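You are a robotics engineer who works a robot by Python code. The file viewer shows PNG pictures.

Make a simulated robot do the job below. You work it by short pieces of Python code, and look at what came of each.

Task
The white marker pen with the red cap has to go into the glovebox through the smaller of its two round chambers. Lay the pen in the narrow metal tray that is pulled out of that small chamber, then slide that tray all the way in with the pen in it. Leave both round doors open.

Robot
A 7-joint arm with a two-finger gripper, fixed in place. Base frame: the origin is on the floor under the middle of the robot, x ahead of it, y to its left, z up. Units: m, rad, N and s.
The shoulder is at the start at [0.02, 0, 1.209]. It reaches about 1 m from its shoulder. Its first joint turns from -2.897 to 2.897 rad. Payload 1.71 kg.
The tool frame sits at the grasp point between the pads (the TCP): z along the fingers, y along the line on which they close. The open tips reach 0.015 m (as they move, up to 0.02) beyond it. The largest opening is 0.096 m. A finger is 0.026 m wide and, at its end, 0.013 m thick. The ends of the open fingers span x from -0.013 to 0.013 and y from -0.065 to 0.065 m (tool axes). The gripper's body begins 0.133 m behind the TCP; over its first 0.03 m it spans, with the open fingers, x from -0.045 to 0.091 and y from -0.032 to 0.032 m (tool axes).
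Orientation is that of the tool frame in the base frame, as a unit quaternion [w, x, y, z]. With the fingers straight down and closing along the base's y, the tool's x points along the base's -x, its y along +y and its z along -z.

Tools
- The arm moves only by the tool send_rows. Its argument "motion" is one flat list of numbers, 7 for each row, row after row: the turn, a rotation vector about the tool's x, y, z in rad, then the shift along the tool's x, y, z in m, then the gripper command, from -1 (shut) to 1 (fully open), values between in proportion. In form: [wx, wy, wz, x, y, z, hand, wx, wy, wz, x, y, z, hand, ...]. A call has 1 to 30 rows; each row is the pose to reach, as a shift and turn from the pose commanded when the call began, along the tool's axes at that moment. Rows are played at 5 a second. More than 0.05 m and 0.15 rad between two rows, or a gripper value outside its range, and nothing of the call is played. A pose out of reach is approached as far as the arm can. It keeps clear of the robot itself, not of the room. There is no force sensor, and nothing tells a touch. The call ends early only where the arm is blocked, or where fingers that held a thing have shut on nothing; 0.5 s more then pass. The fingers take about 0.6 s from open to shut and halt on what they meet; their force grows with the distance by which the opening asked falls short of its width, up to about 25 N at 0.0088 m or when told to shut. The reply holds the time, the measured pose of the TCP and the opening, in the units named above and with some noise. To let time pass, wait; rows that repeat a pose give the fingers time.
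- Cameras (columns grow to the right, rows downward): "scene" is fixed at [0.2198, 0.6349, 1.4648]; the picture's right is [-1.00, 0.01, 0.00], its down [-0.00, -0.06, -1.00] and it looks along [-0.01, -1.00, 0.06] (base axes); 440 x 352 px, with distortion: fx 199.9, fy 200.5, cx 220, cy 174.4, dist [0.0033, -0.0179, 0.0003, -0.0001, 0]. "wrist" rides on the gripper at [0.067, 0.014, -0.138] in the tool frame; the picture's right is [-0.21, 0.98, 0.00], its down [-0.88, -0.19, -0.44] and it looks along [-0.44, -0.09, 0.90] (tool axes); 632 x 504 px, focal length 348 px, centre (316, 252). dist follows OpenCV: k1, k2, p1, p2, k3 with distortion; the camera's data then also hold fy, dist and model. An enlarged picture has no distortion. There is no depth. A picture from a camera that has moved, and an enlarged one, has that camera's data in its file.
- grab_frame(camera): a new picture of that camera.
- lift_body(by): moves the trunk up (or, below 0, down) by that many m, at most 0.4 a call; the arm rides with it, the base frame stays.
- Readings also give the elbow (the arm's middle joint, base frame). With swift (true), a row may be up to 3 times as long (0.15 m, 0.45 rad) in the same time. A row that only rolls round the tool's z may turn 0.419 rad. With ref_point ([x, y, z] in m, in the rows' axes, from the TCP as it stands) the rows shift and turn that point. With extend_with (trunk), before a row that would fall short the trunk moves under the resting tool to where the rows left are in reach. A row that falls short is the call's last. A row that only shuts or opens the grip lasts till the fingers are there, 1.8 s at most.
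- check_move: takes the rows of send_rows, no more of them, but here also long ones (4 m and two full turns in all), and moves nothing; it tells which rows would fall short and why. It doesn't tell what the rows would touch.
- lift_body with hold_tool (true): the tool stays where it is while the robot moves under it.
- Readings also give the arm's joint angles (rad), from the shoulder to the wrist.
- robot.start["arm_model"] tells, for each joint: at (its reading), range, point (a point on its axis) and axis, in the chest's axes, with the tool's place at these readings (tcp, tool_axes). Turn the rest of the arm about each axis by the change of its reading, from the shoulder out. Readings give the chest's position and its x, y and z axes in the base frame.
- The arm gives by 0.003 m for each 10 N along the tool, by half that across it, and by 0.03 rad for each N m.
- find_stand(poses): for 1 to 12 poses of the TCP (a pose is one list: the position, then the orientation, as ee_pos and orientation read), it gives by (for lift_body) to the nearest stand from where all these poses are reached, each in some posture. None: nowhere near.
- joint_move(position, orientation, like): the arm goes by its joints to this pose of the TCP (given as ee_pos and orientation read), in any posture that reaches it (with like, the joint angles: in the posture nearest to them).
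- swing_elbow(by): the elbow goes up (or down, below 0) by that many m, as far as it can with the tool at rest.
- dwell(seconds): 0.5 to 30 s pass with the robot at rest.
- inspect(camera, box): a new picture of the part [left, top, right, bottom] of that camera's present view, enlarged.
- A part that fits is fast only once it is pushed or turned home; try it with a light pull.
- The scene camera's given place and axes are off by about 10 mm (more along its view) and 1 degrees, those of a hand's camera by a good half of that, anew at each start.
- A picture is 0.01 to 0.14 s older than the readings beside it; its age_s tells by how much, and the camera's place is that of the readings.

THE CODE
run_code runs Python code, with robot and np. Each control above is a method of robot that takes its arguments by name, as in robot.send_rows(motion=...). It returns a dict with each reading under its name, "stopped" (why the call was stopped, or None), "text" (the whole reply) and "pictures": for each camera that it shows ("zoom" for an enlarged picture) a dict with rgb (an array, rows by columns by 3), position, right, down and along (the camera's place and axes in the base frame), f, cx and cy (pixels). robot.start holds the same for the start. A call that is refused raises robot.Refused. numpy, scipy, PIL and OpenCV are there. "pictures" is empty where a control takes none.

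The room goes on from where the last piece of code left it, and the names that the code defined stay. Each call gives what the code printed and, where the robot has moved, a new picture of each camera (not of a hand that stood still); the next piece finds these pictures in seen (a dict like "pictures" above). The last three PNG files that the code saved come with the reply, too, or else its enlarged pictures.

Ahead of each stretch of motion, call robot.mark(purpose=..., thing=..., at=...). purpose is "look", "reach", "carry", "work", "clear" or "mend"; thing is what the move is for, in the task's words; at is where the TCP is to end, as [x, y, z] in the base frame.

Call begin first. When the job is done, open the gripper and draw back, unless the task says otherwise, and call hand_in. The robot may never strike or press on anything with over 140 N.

Request:
begin()

```text
The code runs in /workdir/runs/start0.
t: 0.0
ee_pos: [-0.2813, -0.447, 1.3589]
orientation: [0.001, -0.001, 1.0, -0.001]
grip_width: 0.0961
joint angles: [2.112, 0.393, -0.014, 1.129, -0.007, 1.609, -2.128]
elbow: [-0.0775, -0.1644, 1.5638]
trunk travel left (down, up): [-0.289, 0.097]
chest position: [-0.0187, 0.0004, 1.2081]
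chest axes: [[0.9999, -0.0004, 0.0165], [0.0004, 1.0, 0.0001], [-0.0165, -0.0001, 0.9999]]
at 0 s; pictures: scene, wrist
```

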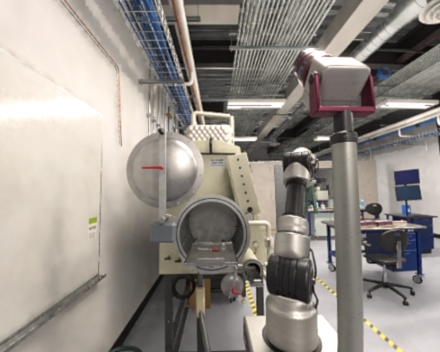

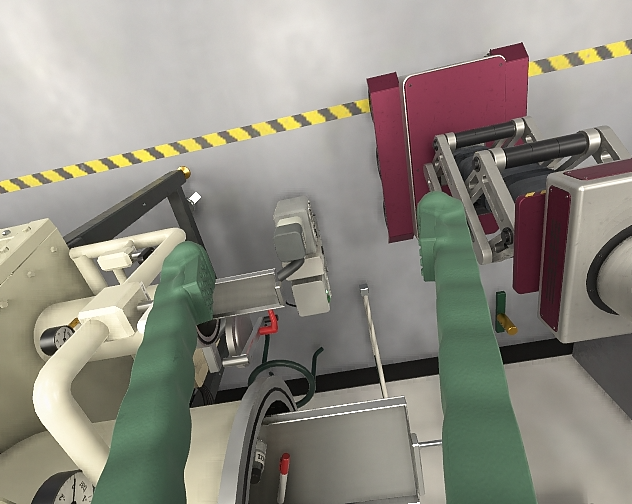

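```python
print(robot.start.keys())
for k,v in robot.start.items():
    if k not in('pictures',): print(k, v)
for c,p in robot.start['pictures'].items():
    print(c,{k:v for k,v in p.items() if k!='rgb'})
from PIL import Image
z1=robot.inspect(camera='scene',box=[150,190,290,310])
z2=robot.inspect(camera='wrist',box=[170,180,370,380])
z3=robot.inspect(camera='wrist',box=[220,340,440,504])
print({k:v for k,v in z1['pictures']['zoom'].items() if k!='rgb'}, z1['pictures']['zoom']['rgb'].shape)
```

```text
dict_keys(['stopped', 'text', 't', 'ee_pos', 'orientation', 'grip_width', 'joint angles', 'elbow', 'trunk travel left (down, up)', 'chest position', 'chest axes', 'pictures', 'arm_model'])
stopped None
text t: 0.0
ee_pos: [-0.2813, -0.447, 1.3589]
orientation: [0.001, -0.001, 1.0, -0.001]
grip_width: 0.0961
joint angles: [2.112, 0.393, -0.014, 1.129, -0.007, 1.609, -2.128]
elbow: [-0.0775, -0.1644, 1.5638]
trunk travel left (down, up): [-0.289, 0.097]
chest position: [-0.0187, 0.0004, 1.2081]
chest axes: [[0.9999, -0.0004, 0.0165], [0.0004, 1.0, 0.0001], [-0.0165, -0.0001, 0.9999]]
t 0.0
ee_pos [-0.2813, -0.447, 1.3589]
orientation [0.001, -0.001, 1.0, -0.001]
grip_width 0.0961
joint angles [2.112, 0.393, -0.014, 1.129, -0.007, 1.609, -2.128]
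elbow [-0.0775, -0.1644, 1.5638]
trunk travel left (down, up) [-0.289, 0.097]
chest position [-0.0187, 0.0004, 1.2081]
chest axes [[0.9999, -0.0004, 0.0165], [0.0004, 1.0, 0.0001], [-0.0165, -0.0001, 0.9999]]
arm_model {'at': [2.11132, 0.39305, -0.01484, 1.12993, -0.00733, 1.60884, -2.12668], 'range': [[-2.86234, 2.86234], [-1.46608, 2.05949], [-2.56563, 2.56563], [0.03491, 2.56563], [-2.86234, 2.86234], [-2.00713, 2.00713], [-3.00197, 3.00197]], 'point': [[0.0372, 0.0001, -0.1695], [0.04, 0.0001, -0.0002], [0.018, -0.0396, 0.1117], [-0.0522, -0.1623, 0.3585], [-0.1071, -0.2526, 0.4031], [-0.2275, -0.4475, 0.4161], [-0.2297, -0.4476, 0.3461]], 'axis': [[-0.0165, -0.0001, -0.9999], [0.8573, -0.5146, -0.0141], [-0.1818, -0.3283, 0.9269], [0.8501, -0.5262, -0.0197], [-0.5246, -0.8495, 0.0567], [0.8497, -0.5265, -0.027], [-0.0327, -0.0016, -0.9995]], 'slides': [False, False, False, False, False, False, False], 'tcp': [-0.2359, -0.4479, 0.1592], 'tool_axes': [[-0.9995, -0.0015, 0.0327], [-0.0015, 1.0, -0.0016], [-0.0327, -0.0016, -0.9995]]}
scene {'position': array([0.2198, 0.6349, 1.4648]), 'right': array([-0.9999,  0.0134,  0.    ]), 'down': array([-8.000e-04, -5.990e-02, -9.982e-01]), 'along': array([-0.0133, -0.9981,  0.0599]), 'f': 199.9, 'cx': 220.0, 'cy': 174.4, 'fy': 200.5, 'dist': array([ 0.0033, -0.0179,  0.0003, -0.0001,  0.    ]), 'model': 'radial', 'age_s': 0.031}
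wrist {'position': array([-0.3489, -0.433 ,  1.4965]), 'right': array([ 2.061e-01,  9.786e-01, -2.000e-04]), 'down': array([ 0.8753, -0.1843,  0.447 ]), 'along': array([ 0.4374, -0.0923, -0.8945]), 'f': 348.1, 'cx': 316.0, 'cy': 252.0, 'age_s': 0.041}
{'position': array([0.2198, 0.6349, 1.4648]), 'right': array([-0.9999,  0.0134,  0.    ]), 'down': array([-8.000e-04, -5.990e-02, -9.982e-01]), 'along': array([-0.0133, -0.9981,  0.0599]), 'f': 583.9, 'cx': 219.9, 'cy': -45.5, 'age_s': 0.031} (351, 440, 3)
at 0 s; pictures: 002_zoom.png, 003_zoom.png, 004_zoom.png
```

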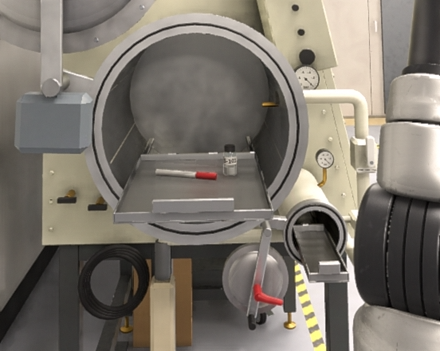

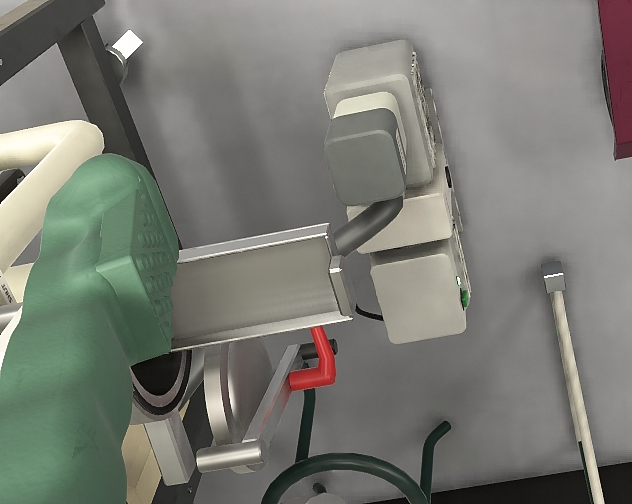

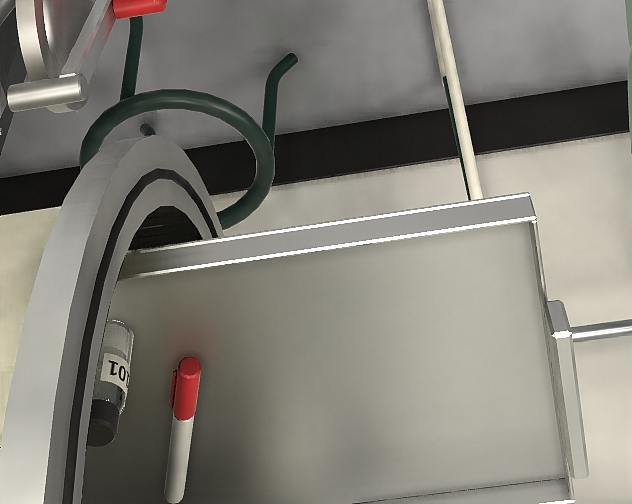

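```python
import cv2
from scipy.spatial.transform import Rotation as R
def ray(p,u,v):
    fy=p.get('fy',p['f'])
    d=np.array(p['right'])*(u-p['cx'])/p['f']+np.array(p['down'])*(v-p['cy'])/fy+np.array(p['along'])
    return np.array(p['position']),d/np.linalg.norm(d)
def tri(*obs):
    A=np.zeros((3,3));b=np.zeros(3);rs=[]
    for p,u,v in obs:
        o,d=ray(p,u,v);M=np.eye(3)-np.outer(d,d);A+=M;b+=M@o;rs.append((o,M))
    x=np.linalg.solve(A,b)
    return x.round(4),[round(float(np.linalg.norm(M@(x-o))),4) for o,M in rs]
def onz(p,u,v,z):
    o,d=ray(p,u,v);return (o+d*(z-o[2])/d[2]).round(4)
def ony(p,u,v,y):
    o,d=ray(p,u,v);return (o+d*(y-o[1])/d[1]).round(4)
def proj(p,X):
    d=np.array(X)-p['position'];z=d@p['along']
    return np.array([p['cx']+p['f']*(d@p['right'])/z,p['cy']+p.get('fy',p['f'])*(d@p['down'])/z])
def zoom(cam,box,name=None,scale=2):
    p=robot.inspect(camera=cam,box=box)['pictures']['zoom']
    if name: Image.fromarray(cv2.resize(np.ascontiguousarray(p['rgb']),None,fx=scale,fy=scale,interpolation=cv2.INTER_CUBIC)).save(name)
    return p
sA=zoom('scene',[180,222,250,278],'sA.png')
sB=zoom('scene',[212,246,282,302],'sB.png')
sC=zoom('scene',[110,110,330,330],'sC.png')
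wB=z2['pictures']['zoom'];wA=z3['pictures']['zoom']
```

```text
at 0 s; pictures: sA.png, sB.png, sC.png
```

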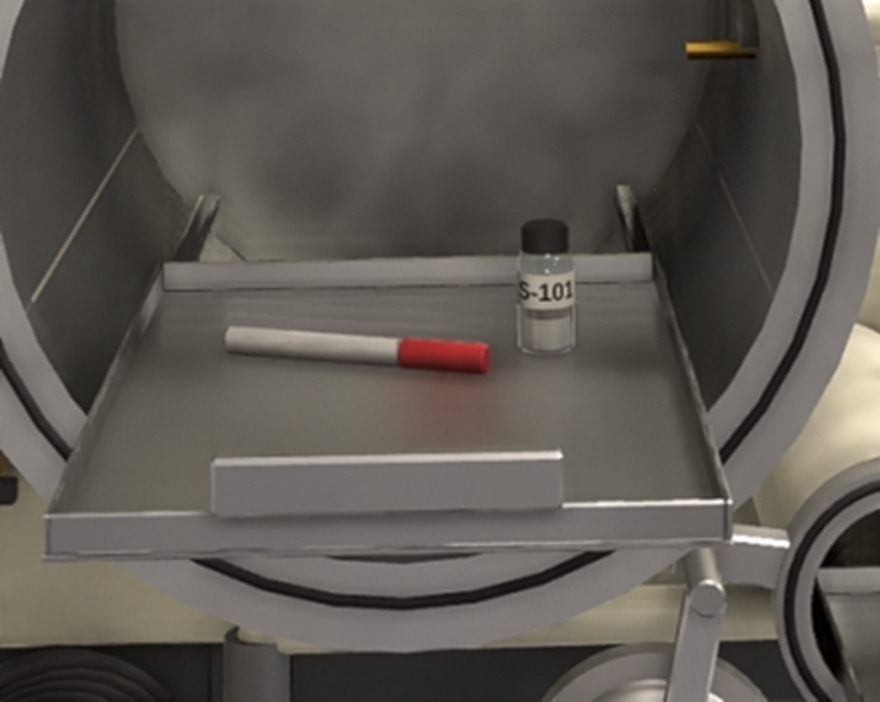

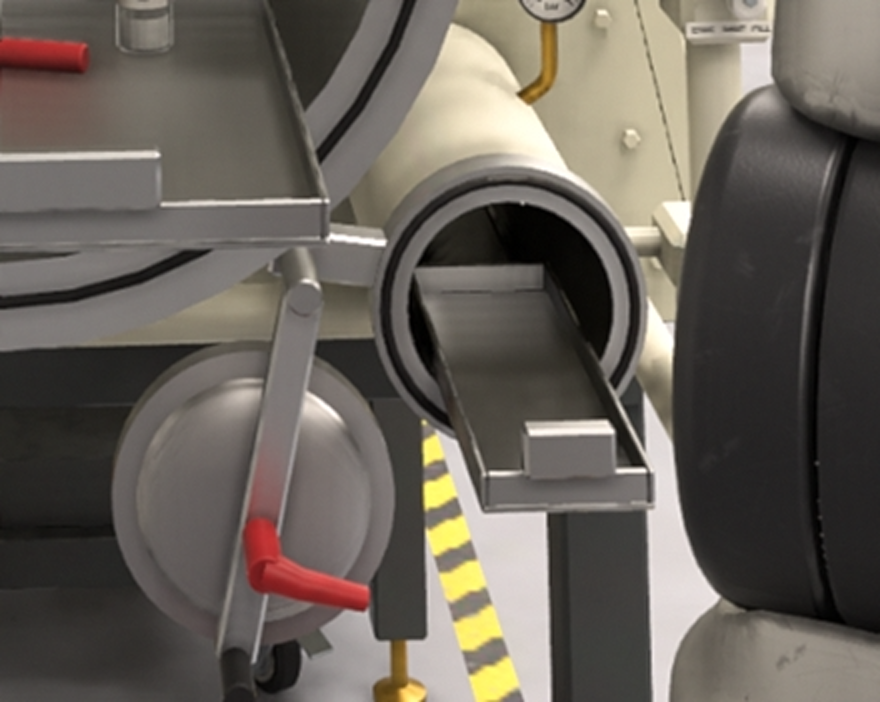

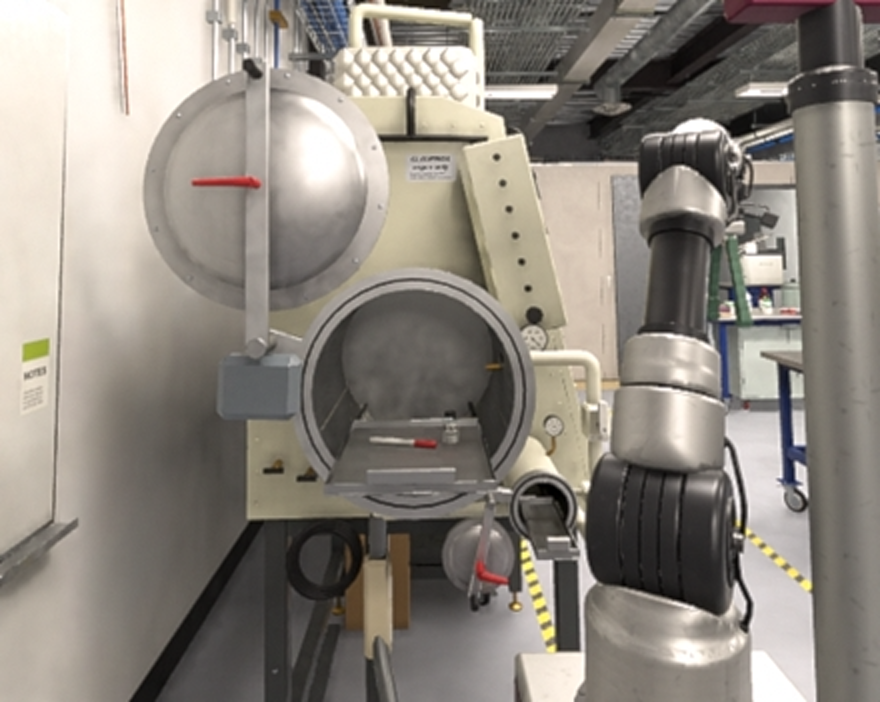

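```python
h=lambda u,v:((u-.5)/2,(v-.5)/2)
print('cap end',tri((sA,*h(489,358)),(wA,190,360)))
print('cap/body',tri((sA,*h(400,352)),(wA,184,418)))
print('tail',tri((sA,*h(226,340)),(wA,174,500)))
print('vial top',tri((sA,*h(545,224)),(wA,100,434)))
print('vial bot',tri((sA,*h(547,346)),(wA,119,332)))
print('big tray front corner top',tri((sA,*h(729,500)),(wA,535,218)))
print('big tray front corner bot',tri((sA,*h(729,539)),(wA,529,194)))
print('big handle top -x',tri((sA,*h(562,453)),(wA,562,334)))
print('big handle top +x',tri((sA,*h(214,460)),(wA,581,477)))
print('small tray front top +x',tri((sB,*h(484,473)),(wB,351,319)))
print('small tray front top -x',tri((sB,*h(652,470)),(wB,331,233)))
print('small tray front bot -x',tri((sB,*h(652,506)),(wB,328,224)))
wC=zoom('wrist',[190,250,310,346],'wC.png',scale=1.5)
wD=zoom('wrist',[0,200,300,440],'wD.png',scale=1.5)
```

```text
cap end (array([ 0.2173, -0.6042,  1.0912]), [0.0149, 0.0149])
cap/body (array([ 0.2619, -0.6183,  1.0939]), [0.0189, 0.0189])
tail (array([ 0.3489, -0.6474,  1.0925]), [0.02, 0.02])
vial top (array([ 0.1889, -0.6445,  1.1456]), [0.0161, 0.0161])
vial bot (array([ 0.1887, -0.6421,  1.0858]), [0.0157, 0.0157])
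big tray front corner top (array([ 0.1249, -0.3843,  1.1018]), [0.0131, 0.0131])
big tray front corner bot (array([ 0.1249, -0.384 ,  1.0863]), [0.0127, 0.0127])
big handle top -x (array([ 0.1911, -0.3808,  1.1236]), [0.0147, 0.0147])
big handle top +x (array([ 0.3275, -0.3809,  1.1236]), [0.0162, 0.0162])
small tray front top +x (array([ 0.0346, -0.5773,  0.9041]), [0.0143, 0.0143])
small tray front top -x (array([-0.0445, -0.5734,  0.9046]), [0.0124, 0.0124])
small tray front bot -x (array([-0.0444, -0.5775,  0.8868]), [0.0134, 0.0134])
at 0 s; pictures: wC.png, wD.png
```

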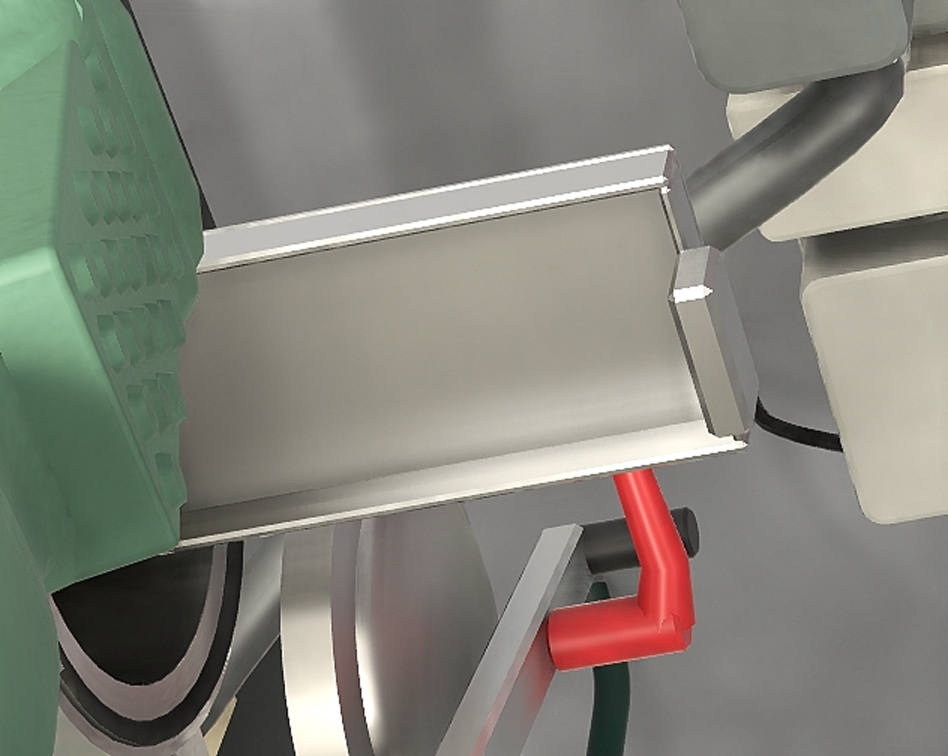

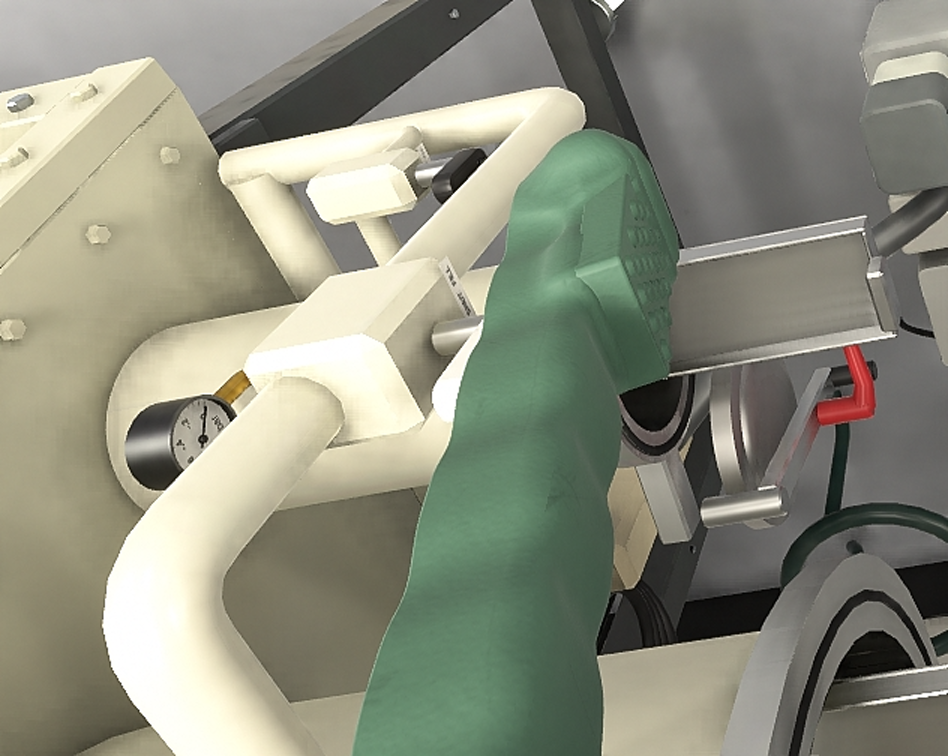

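```python
sD=zoom('scene',[255,140,345,222],'sD.png')
sE=zoom('scene',[165,188,265,276],'sE.png')
wE=zoom('wrist',[190,350,380,504],'wE.png',scale=1.5)
print(proj(sD,[-0.2813,-0.447+0.055,1.3589-0.015])*2,proj(sD,[-0.2813,-0.447-0.055,1.3589-0.015])*2)
```

```text
[568.36230794 599.57845277] [487.24450108 579.96968529]
at 0 s; pictures: sD.png, sE.png, wE.png
```

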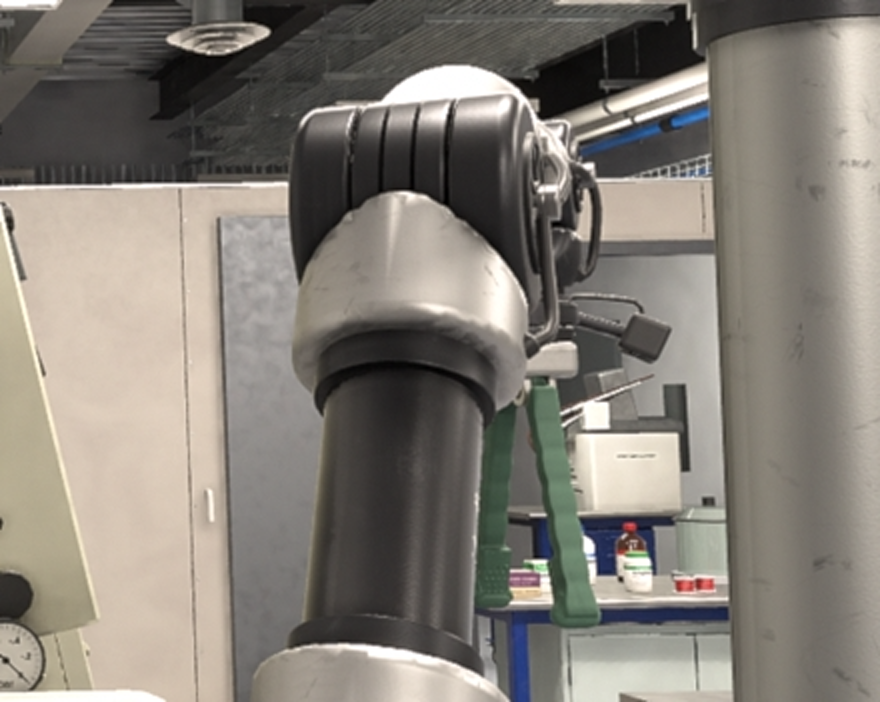

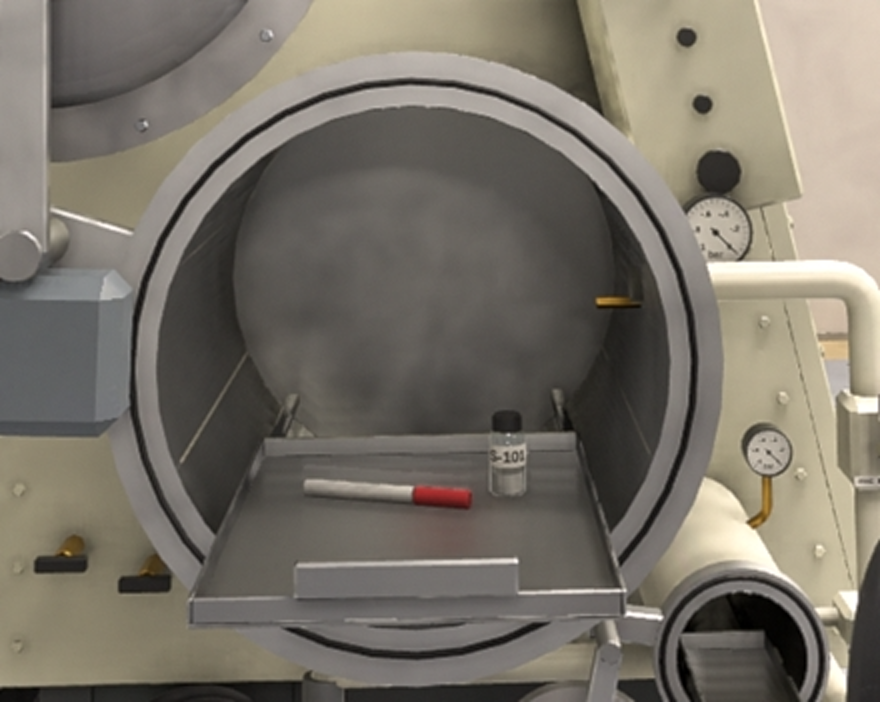

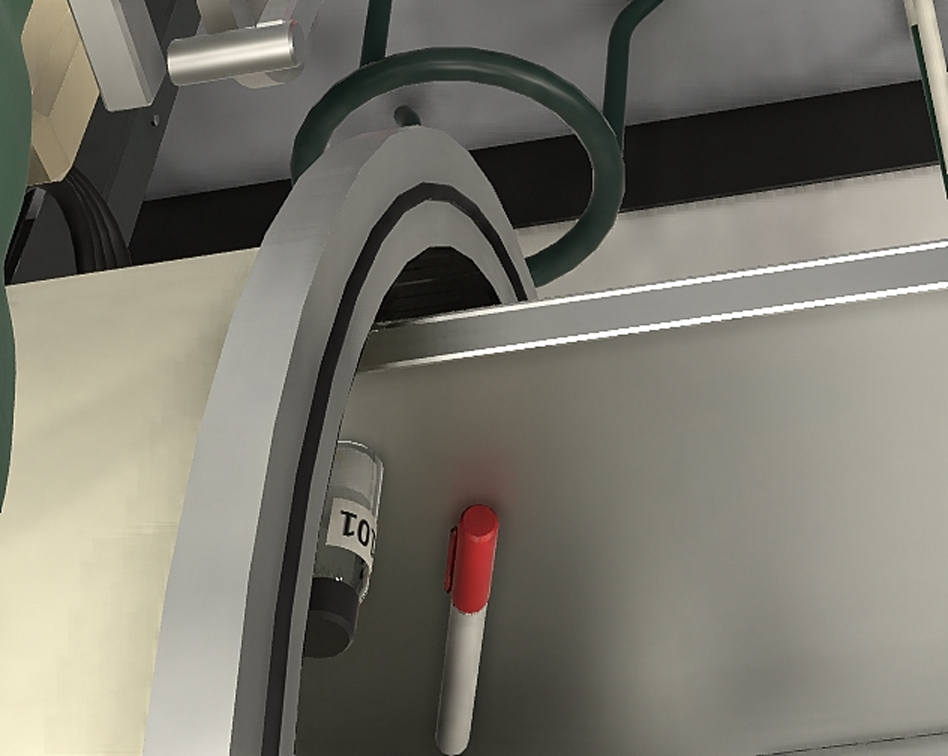

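```python
from scipy.optimize import least_squares
def Rq(q): return R.from_quat([q[1],q[2],q[3],q[0]]).as_matrix()
def qR(M):
    q=R.from_matrix(M).as_quat();return [q[3],q[0],q[1],q[2]]
def camR(p): 
    M=np.array([p['right'],p['down'],p['along']]).T
    U,_,V=np.linalg.svd(M);return U@V
def corr(p,c):
    M=camR(p);M2=M@R.from_rotvec(c[3:6]).as_matrix()
    q=dict(p);q['position']=np.array(p['position'])+M@c[:3];q['right'],q['down'],q['along']=M2.T
    return q
def isscene(p): return abs(p['position'][1]-0.6349)<1e-3
g=lambda u,v:((u+.5)/1.5-.5,(v+.5)/1.5-.5)
OBS={
'cap':[(sA,*h(489,358)),(wE,*g(481,521))],
'mid':[(sA,*h(400,352)),(wE,*g(470,597))],
'tail':[(sA,*h(226,340)),(wE,*g(452,741))],
'vtop':[(sA,*h(545,225)),(wE,*g(325,634))],
'bc_t':[(sA,*h(729,500)),(wA,535,218)],
'bc_b':[(sA,*h(729,539)),(wA,529,194)],
'bh1':[(sA,*h(562,453)),(wA,562,334)],
'bh2':[(sA,*h(214,460)),(wA,581,477)],
'sf+':[(sB,*h(484,473)),(wC,*g(746,446))],
'sf-':[(sB,*h(652,470)),(wC,*g(666,180))],
'sfb':[(sB,*h(652,506)),(wC,*g(671,147))],
'tab-':[(sB,*h(612,425)),(wC,*g(692,292))],
'tab+':[(sB,*h(526,427)),(wC,*g(722,434))],
'pin':[(sB,*h(304,299)),(wE,*g(294,45))],
'redtip':[(sB,*h(367,597)),(wC,*g(630,462))],
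}
del OBS['redtip']
FIX=[(sD,*h(577,624),[-0.2813,-0.447+0.056,1.3589-0.015]),(sD,*h(490,604),[-0.2813,-0.447-0.056,1.3589-0.015])]
RING=[(sE,*h(u,v)) for u,v in [(414,81),(135,365),(693,365),(410,655),(215,165),(612,165)]]+[(wE,*g(u,v)) for u,v in [(432,190),(383,228),(344,312),(314,440),(290,600),(276,740),(490,232),(522,290)]]
def bundle(OBS,FIX,RING,verbose=True):
    names=list(OBS)
    x0=np.concatenate([np.zeros(12),[0.26,-0.62,1.2,0.2]]+[tri(*OBS[n])[0] for n in names])
    def res(x):
        cs,cw=x[:6],x[6:12];r=[]
        r+=list(cs/np.array([.01,.01,.015,.017,.017,.017]))+list(cw/np.array([.005,.005,.007,.01,.01,.01]))
        cache={}
        def C(p):
            if id(p) not in cache: cache[id(p)]=corr(p,cs if isscene(p) else cw)
            return cache[id(p)]
        P={n:x[16+3*i:19+3*i] for i,n in enumerate(names)}
        for n in names:
            for p,u,v in OBS[n]: r+=list((proj(C(p),P[n])-[u,v])/p['f']/0.0015)
        for p,u,v,X in FIX: r+=list((proj(C(p),X)-[u,v])/p['f']/0.002)
        for p,u,v in RING:
            o,d=ray(C(p),u,v);X=o+d*(x[13]-o[1])/d[1]
            r.append((np.hypot(X[0]-x[12],X[2]-x[14])-x[15])/0.003)
        for a,b in [('cap','tail'),('bh1','bh2'),('sf+','sf-'),('tab+','tab-')]: r.append((P[a][2]-P[b][2])/0.001)
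        return np.array(r)
    s=least_squares(res,x0,loss='soft_l1');x=s.x
    P={n:x[16+3*i:19+3*i] for i,n in enumerate(names)}
    if verbose:
        print('cost',s.cost,'cs',x[:6].round(4),'cw',x[6:12].round(4),'ring',x[12:16].round(4))
        for n in names: print(n,P[n].round(4))
    return x[:6],x[6:12],x[12:16],P
cs,cw,ring,P=bundle(OBS,FIX,RING)
```

```text
cost 3.7659770395024887 cs [-0.0016 -0.0056  0.0043  0.0165  0.0044  0.0193] cw [-0.0001 -0.0004  0.0031  0.0055  0.0005 -0.0004] ring [ 0.2562 -0.6     1.2079  0.212 ]
cap [ 0.2154 -0.6043  1.1069]
mid [ 0.2578 -0.6191  1.1065]
tail [ 0.3445 -0.6481  1.1066]
vtop [ 0.1853 -0.6445  1.1587]
bc_t [ 0.1222 -0.3889  1.1136]
bc_b [ 0.1221 -0.3887  1.0981]
bh1 [ 0.1885 -0.3853  1.1355]
bh2 [ 0.3249 -0.385   1.1355]
sf+ [ 0.0338 -0.5774  0.9211]
sf- [-0.0449 -0.5773  0.921 ]
sfb [-0.0447 -0.578   0.9041]
tab- [-0.026  -0.5736  0.9428]
tab+ [ 0.0144 -0.5765  0.9428]
pin [ 0.109  -0.6663  0.9685]
at 0 s; pictures: none, as the robot has not moved
```

```python
from scipy.spatial.transform import Slerp, RotationSpline
from scipy.interpolate import PchipInterpolator
R0=np.diag([-1.,1,-1])
def Rz(a): return R.from_euler('z',a,degrees=True).as_matrix()
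def Rx(a): return R.from_euler('x',a,degrees=True).as_matrix()
def Ry(a): return R.from_euler('y',a,degrees=True).as_matrix()
cmd={'p':np.array(robot.start['ee_pos']),'R':Rq(robot.start['orientation']),'g':1.0}
def gw(w): return float(np.clip(2*w/0.096-1,-1,1))
def plan(wps,step=0.04,astep=0.12,nmin=2):
    # wps: list of (pos,R,grip); smooth path with eased timing
    ps=np.array([cmd['p']]+[w[0] for w in wps]);Rs=R.from_matrix([cmd['R']]+[w[1] for w in wps]);gs=[cmd['g']]+[w[2] for w in wps]
    L=[max(np.linalg.norm(ps[i+1]-ps[i])/step,(Rs[i].inv()*Rs[i+1]).magnitude()/astep,1e-3) for i in range(len(wps))]
    s=np.r_[0,np.cumsum(L)];n=max(nmin,int(np.ceil(s[-1]+1.5)))
    v=np.minimum(np.minimum(np.arange(1,n+1),np.arange(n,0,-1))/2.5,1);t=np.clip(np.cumsum(v)/v.sum()*s[-1],0,s[-1])
    return list(zip(PchipInterpolator(s,ps)(t),Slerp(s,Rs)(t).as_matrix(),np.interp(t,s,gs)))
def rows(path):
    m=[]
    for p,M,gr in path:
        m+=list(R.from_matrix(cmd['R'].T@M).as_rotvec())+list(cmd['R'].T@(p-cmd['p']))+[gr]
    return [float(x) for x in m]
def check(path): print(len(path),robot.check_move(motion=rows(path))['text'])
def go(path,**k):
    global last
    r=robot.send_rows(motion=rows(path),**k);last=r
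    cmd.update(p=np.array(path[-1][0]),R=path[-1][1],g=float(path[-1][2]))
    print(r['text']);print('err',(np.array(r['ee_pos'])-cmd['p']).round(4),R.from_matrix(cmd['R'].T@Rq(r['orientation'])).as_rotvec().round(4),'stopped',r['stopped'])
    return r
Rg=Rz(-18.7)@Rx(-18)@R0
print(Rg.round(3))
path=plan([([0.05,-0.47,1.29],Rz(-11)@Rx(-11)@R0,gw(0.06)),([0.265,-0.535,1.195],Rg,gw(0.04))])
check(path)
```

```text
[[-0.947  0.305 -0.099]
 [ 0.321  0.901 -0.293]
 [ 0.    -0.309 -0.951]]
17 every row is in reach
at 0 s; pictures: scene, wrist
```

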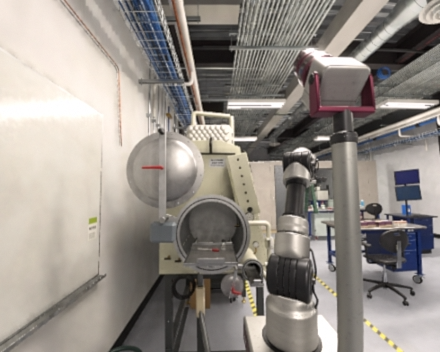

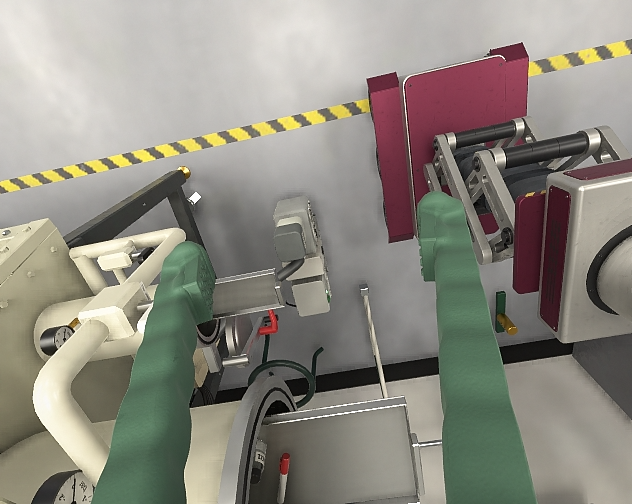

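```python
robot.mark(purpose='reach',thing='white marker pen with the red cap',at=[0.274,-0.620,1.12])
r=go(path)
w1=robot.grab_frame(camera='wrist')['pictures']['wrist']
s1=zoom('scene',[150,150,290,280],'s1.png')
```

```text
t: 3.9
ee_pos: [0.2869, -0.5339, 1.1851]
orientation: [-0.034, 0.156, 0.975, -0.155]
grip_width: 0.0399
joint angles: [1.192, 0.461, 0.199, 1.583, -0.403, 0.934, -0.487]
elbow: [0.1031, -0.1947, 1.5518]
joints allow a turn about the tool's z of: [4.538, -2.967]
trunk travel left (down, up): [-0.289, 0.097]
chest position: [0.028, 0.0007, 1.2093]
chest axes: [[0.9997, -0.0001, -0.023], [0.0001, 1.0, 0.0], [0.023, 0.0, 0.9997]]
err [ 0.0219  0.0011 -0.0099] [ 0.0041  0.0151 -0.0115] stopped None
at 4 s; pictures: scene, wrist, s1.png
```

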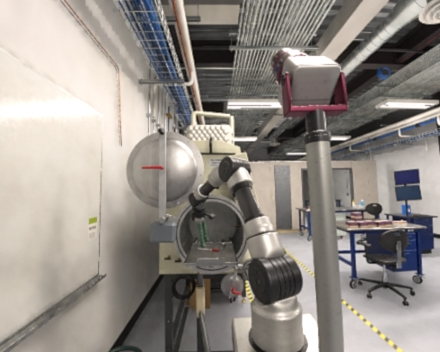

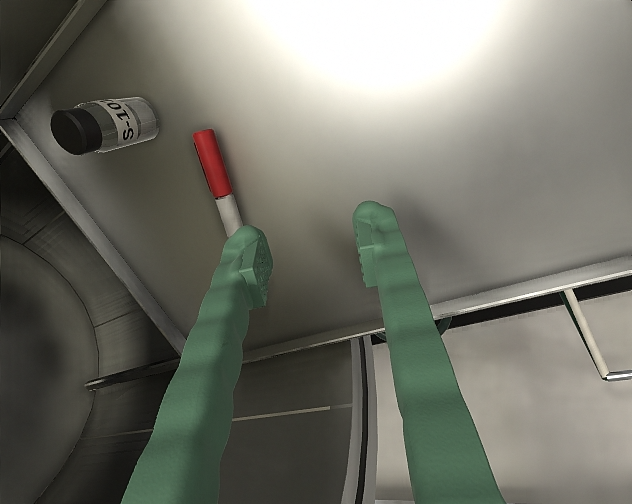

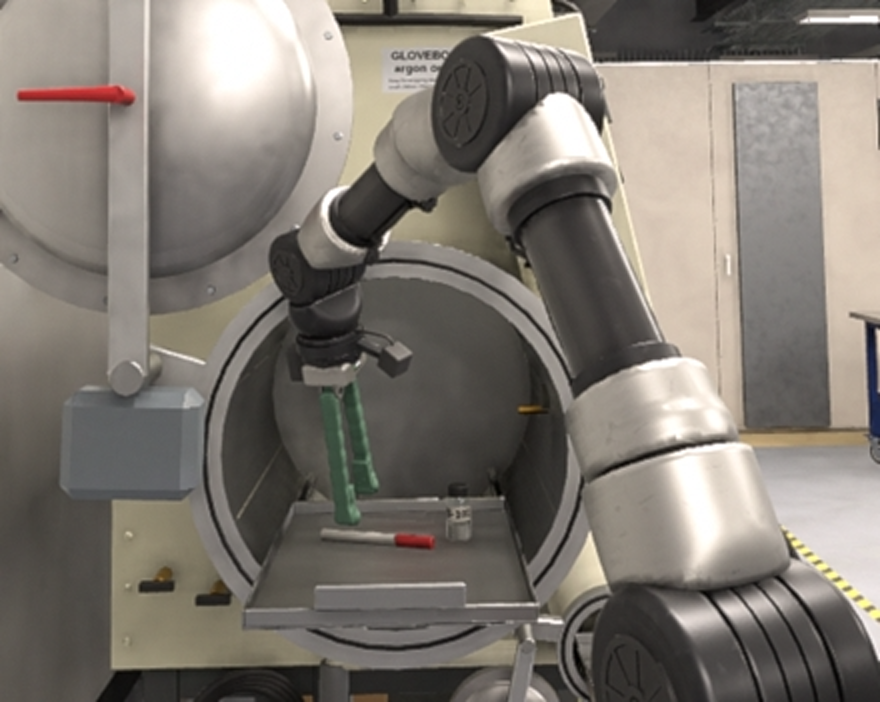

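```python
import time
for i in range(3):
    f=robot.grab_frame(camera='wrist');print(f['text']);print(f['pictures']['wrist']['position']);time.sleep(0.5)
print(w1['position'],seen['wrist']['position'])
```

```text
taken
[ 0.2438 -0.4598  1.3127]
taken
[ 0.2438 -0.4598  1.3127]
taken
[ 0.2438 -0.4598  1.3127]
[ 0.2438 -0.4598  1.3127] [ 0.2438 -0.4598  1.3127]
at 4 s; pictures: none, as the robot has not moved
```

```python
w1a=zoom('wrist',[0,60,270,275],'w1a.png',1.5)
w1b=zoom('wrist',[210,180,470,440],'w1b.png',1.5)
s1a=zoom('scene',[175,180,255,260],'s1a.png')
```

```text
at 4 s; pictures: w1a.png, w1b.png, s1a.png
```

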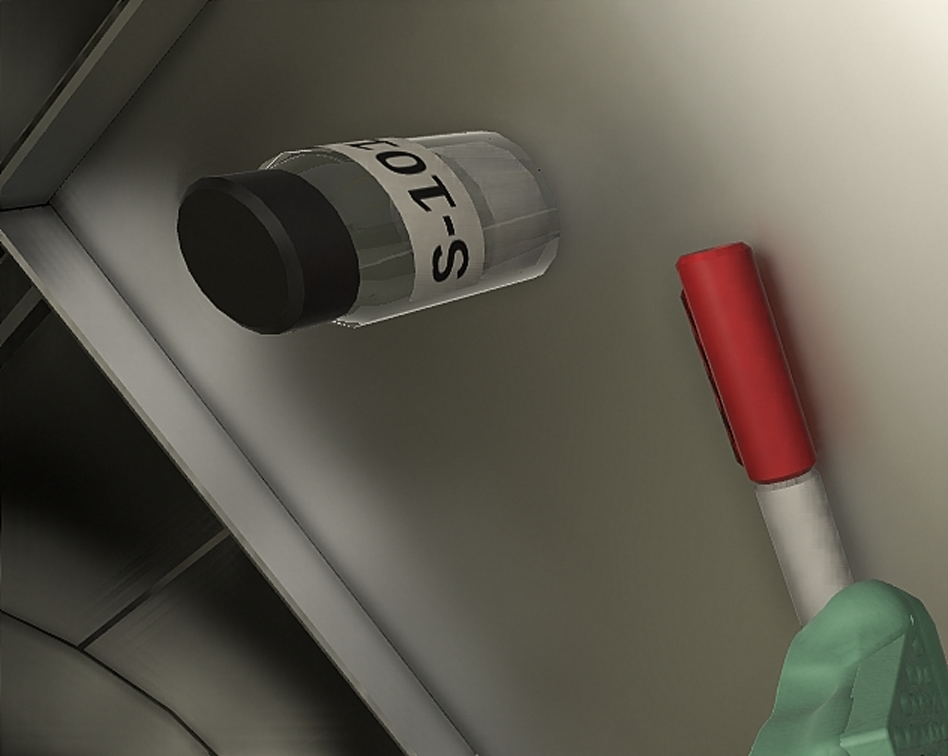

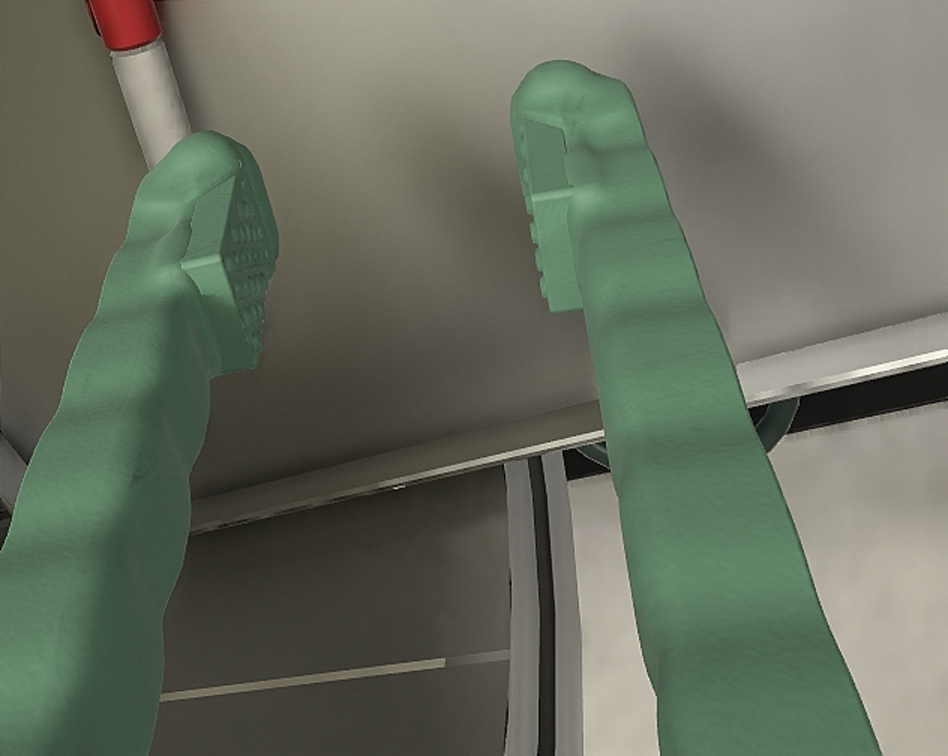

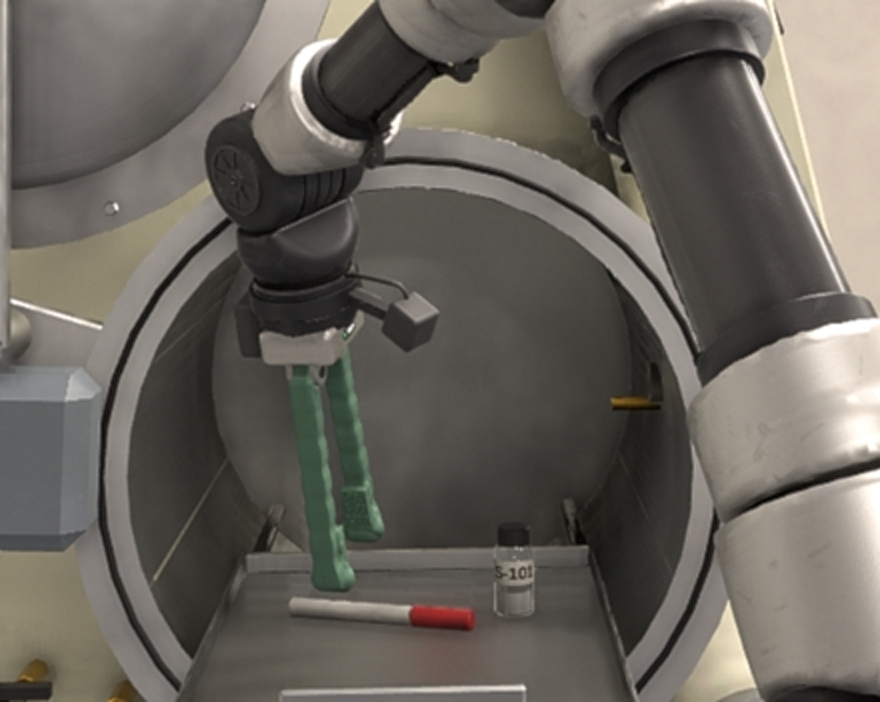

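```python
OBS['cap'].append((w1a,*g(712,253)))
OBS['mid'].append((w1a,*g(783,470)))
OBS['vtop'].append((w1a,*g(233,255)))
OBS['bback']=[(sA,*h(651,281)),(w1a,*g(50,204))]
RING+=[(w1b,*g(535,462)),(w1b,*g(545,580)),(w1b,*g(543,740))]
Rm=Rq(last['orientation']);pm=np.array(last['ee_pos'])
FIX+=[(s1a,*h(334,587),pm+Rm@[0,0.026,0.018]),(s1a,*h(364,539),pm+Rm@[0,-0.026,0.018])]
cs,cw,ring,P=bundle(OBS,FIX,RING)
for n in ['cap','mid','vtop']:
    print(n,tri(*OBS[n][1:]),tri(*[(corr(p,cw),u,v) for p,u,v in OBS[n][1:]]))
c=corr(w1a,cw)
print(onz(c,*g(712,253),1.106),onz(c,*g(783,470),1.106),onz(c,*g(828,605),1.106))
def width(c,a,b,X):
    return np.linalg.norm(ray(c,*a)[1]-ray(c,*b)[1])*np.linalg.norm(X-c['position'])
print('body d',width(c,g(756,490),g(817,470),P['mid']),'cap d',width(c,g(677,266),g(750,245),P['cap']))
print('tcp in w1b',proj(corr(w1b,cw),pm)*1.5,proj(w1b,pm)*1.5)
for s in(-1,1):
    print([ (proj(corr(w1b,cw),pm+Rm@[x,s*0.02,z])*1.5).round() for x in (.013,-.013) for z in (0.018,-0.018)])
```

```text
cost 7.243461346846175 cs [ 0.0031 -0.0032  0.0244  0.0162  0.0082  0.0199] cw [-0.0008 -0.0014  0.0047  0.0043  0.0007  0.0018] ring [ 0.246  -0.5987  1.211   0.2081]
cap [ 0.2074 -0.6033  1.1113]
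mid [ 0.2465 -0.616   1.1119]
tail [ 0.3335 -0.6465  1.1113]
vtop [ 0.1769 -0.6433  1.163 ]
bc_t [ 0.1154 -0.3909  1.1181]
bc_b [ 0.1153 -0.3906  1.1029]
bh1 [ 0.1805 -0.3875  1.1399]
bh2 [ 0.3147 -0.3874  1.1401]
sf+ [ 0.028  -0.5761  0.9286]
sf- [-0.0495 -0.5758  0.9285]
sfb [-0.0492 -0.5765  0.9118]
tab- [-0.0309 -0.5723  0.95  ]
tab+ [ 0.0088 -0.5752  0.9499]
pin [ 0.1016 -0.6637  0.9755]
bback [ 0.1174 -0.7554  1.1046]
cap (array([ 0.2088, -0.6017,  1.1177]), [0.0012, 0.0012]) (array([ 0.2074, -0.6033,  1.1112]), [0.0, 0.0])
mid (array([ 0.2478, -0.6149,  1.1186]), [0.0019, 0.0019]) (array([ 0.2465, -0.6166,  1.1119]), [0.0007, 0.0007])
vtop (array([ 0.1784, -0.6415,  1.1688]), [0.0008, 0.0008]) (array([ 0.1769, -0.6429,  1.1628]), [0.0005, 0.0005])
[ 0.2064 -0.607   1.106 ] [ 0.2465 -0.6204  1.106 ] [ 0.2747 -0.6296  1.106 ]
body d 0.012276697391324238 cap d 0.013494465679038666
tcp in w1b [407.71466547 220.15290053] [402.63578204 206.16478192]
[array([268., 121.]), array([234., 224.]), array([308., 261.]), array([287., 388.])]
[array([516.,  71.]), array([545., 164.]), array([541., 217.]), array([573., 337.])]
at 4 s; pictures: none, as the robot has not moved
```

```python
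am=robot.start['arm_model']
def fk(q,cp,ca):
    M=np.eye(3);t=np.zeros(3);pts=[];ax=[]
    for i in range(7):
        p=M@np.array(am['point'][i])+t;a=M@np.array(am['axis'][i]);a/=np.linalg.norm(a);pts.append(p);ax.append(a)
        Q=R.from_rotvec(a*(q[i]-am['at'][i])).as_matrix();M=Q@M;t=Q@(t-p)+p
    C=np.array(ca).T
    return [C@p+cp for p in pts],[C@a for a in ax],C@(M@np.array(am['tcp'])+t)+cp,C@M@np.array(am['tool_axes']).T
for rr in (robot.start,last):
    pts,ax,tcp,TR=fk(rr['joint angles'],np.array(rr['chest position']),rr['chest axes'])
    print(tcp.round(4),rr['ee_pos'],R.from_matrix(TR@Rq(rr['orientation']).T).as_rotvec().round(4),pts[5].round(3),ax[5].round(3))
sW=zoom('scene',[180,178,225,214]);im=cv2.resize(np.ascontiguousarray(sW['rgb']),None,fx=2,fy=2,interpolation=cv2.INTER_CUBIC)
im=(255*(im/255.)**0.6).astype(np.uint8)
c=corr(sW,cs);W=pm-Rm[:,2]*0.257;a=ax[5];e1=np.cross(a,[0,0,1]);e1/=np.linalg.norm(e1);e2=np.cross(a,e1)
for s,col in((-0.035,(255,0,0)),(0.035,(0,255,0))):
    for t in np.linspace(0,6.28,40):
        u=proj(c,W+a*s+0.035*(e1*np.cos(t)+e2*np.sin(t)))*2;cv2.circle(im,(int(u[0]),int(u[1])),1,col,-1)
for z in (0.257,0.2,0.133):
    u=proj(c,pm-Rm[:,2]*z)*2;cv2.circle(im,(int(u[0]),int(u[1])),3,(0,0,255),-1)
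Image.fromarray(im).save('ov.png');print(W,sW['f'])
```

```text
[-0.2574 -0.4476  1.3637] [-0.2813, -0.447, 1.3589] [-0.0006  0.0181  0.0005] [-0.253 -0.447  1.621] [ 0.85  -0.527 -0.012]
[ 0.3066 -0.5344  1.1813] [0.2869, -0.5339, 1.1851] [-0.001   0.0153 -0.0005] [ 0.34  -0.459  1.425] [ 0.7    0.65  -0.296]
[ 0.31636344 -0.45895865  1.4291588 ] 1951.9
at 4 s; pictures: ov.png
```

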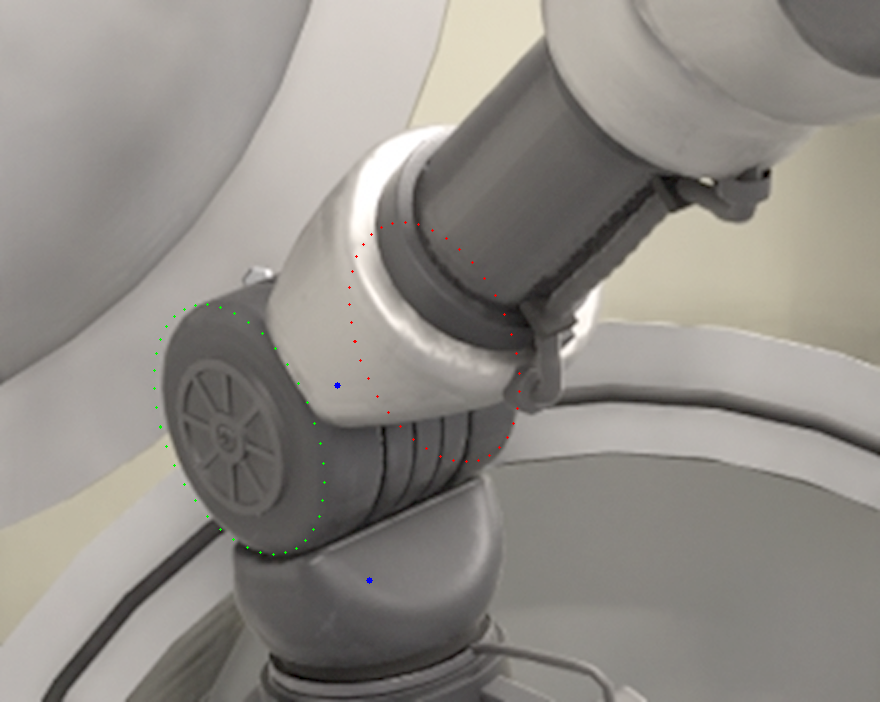

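```python
fa=zoom('wrist',[320,195,445,295]);fb=zoom('wrist',[190,218,315,318])
ims=[]
for p,s in((fb,-1),(fa,1)):
    im=np.ascontiguousarray(p['rgb']).copy();im=(255*(im/255.)**0.7).astype(np.uint8);c=corr(p,cw)
    for x,col in((0.013,(255,0,0)),(-0.013,(0,0,255))):
        for z in np.arange(-0.02,0.0201,0.005):
            for y in (0.02,0.033):
                u=proj(c,pm+Rm@[x,s*y,z]);cv2.circle(im,(int(u[0]),int(u[1])),2,col,-1)
    ims.append(im)
Image.fromarray(np.hstack(ims)).save('f.png')
sF=zoom('scene',[196,228,226,252],'sF.png')
```

```text
at 4 s; pictures: f.png, sF.png
```

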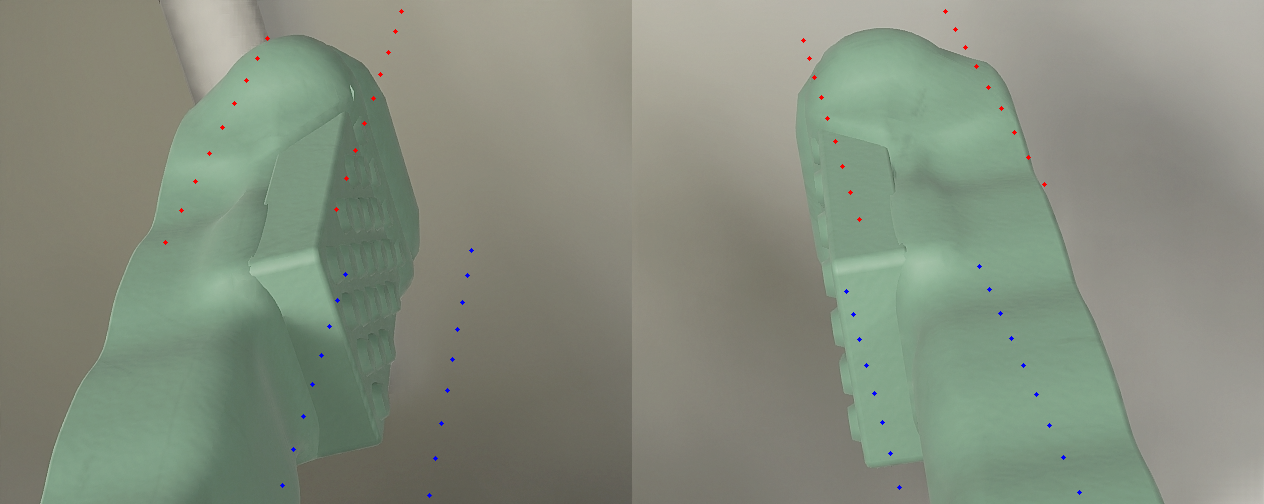

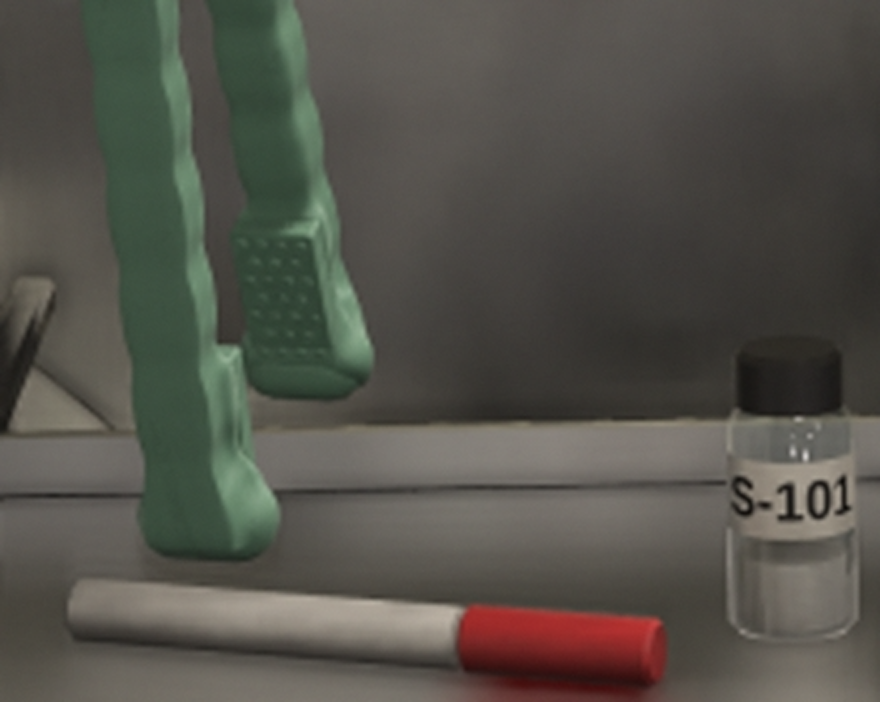

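```python
def sync():
    cmd['p']=np.array(last['ee_pos']);cmd['R']=Rq(last['orientation'])
sync()
Rg=Rz(-19)@Rx(-17.5)@R0
G=np.array([0.263,-0.622,1.111])
tp=G-Rg[:,2]*0.048
print(tp)
r=go(plan([(tp,Rg,gw(0.032))],step=0.025))
w2=robot.grab_frame(camera='wrist')['pictures']['wrist']
w2a=zoom('wrist',[140,30,490,310],'w2a.png',1.5)
s2=zoom('scene',[190,225,240,265],'s2.png')
```

```text
[ 0.26769921 -0.6083525   1.15677841]
t: 5.5
ee_pos: [0.2484, -0.61, 1.1668]
orientation: [-0.021, 0.168, 0.974, -0.151]
grip_width: 0.0318
joint angles: [1.3, 0.614, 0.222, 1.386, -0.393, 0.953, -0.592]
elbow: [0.0981, -0.2517, 1.518]
joints allow a turn about the tool's z of: [4.363, -2.793]
trunk travel left (down, up): [-0.289, 0.097]
chest position: [0.0179, 0.0012, 1.2096]
chest axes: [[0.9999, 0.0, -0.0148], [0.0, 1.0, -0.0001], [0.0148, 0.0001, 0.9999]]
err [-0.0193 -0.0016  0.01  ] [ 0.0005 -0.0068  0.011 ] stopped None
at 6 s; pictures: scene, wrist, w2a.png, s2.png
```

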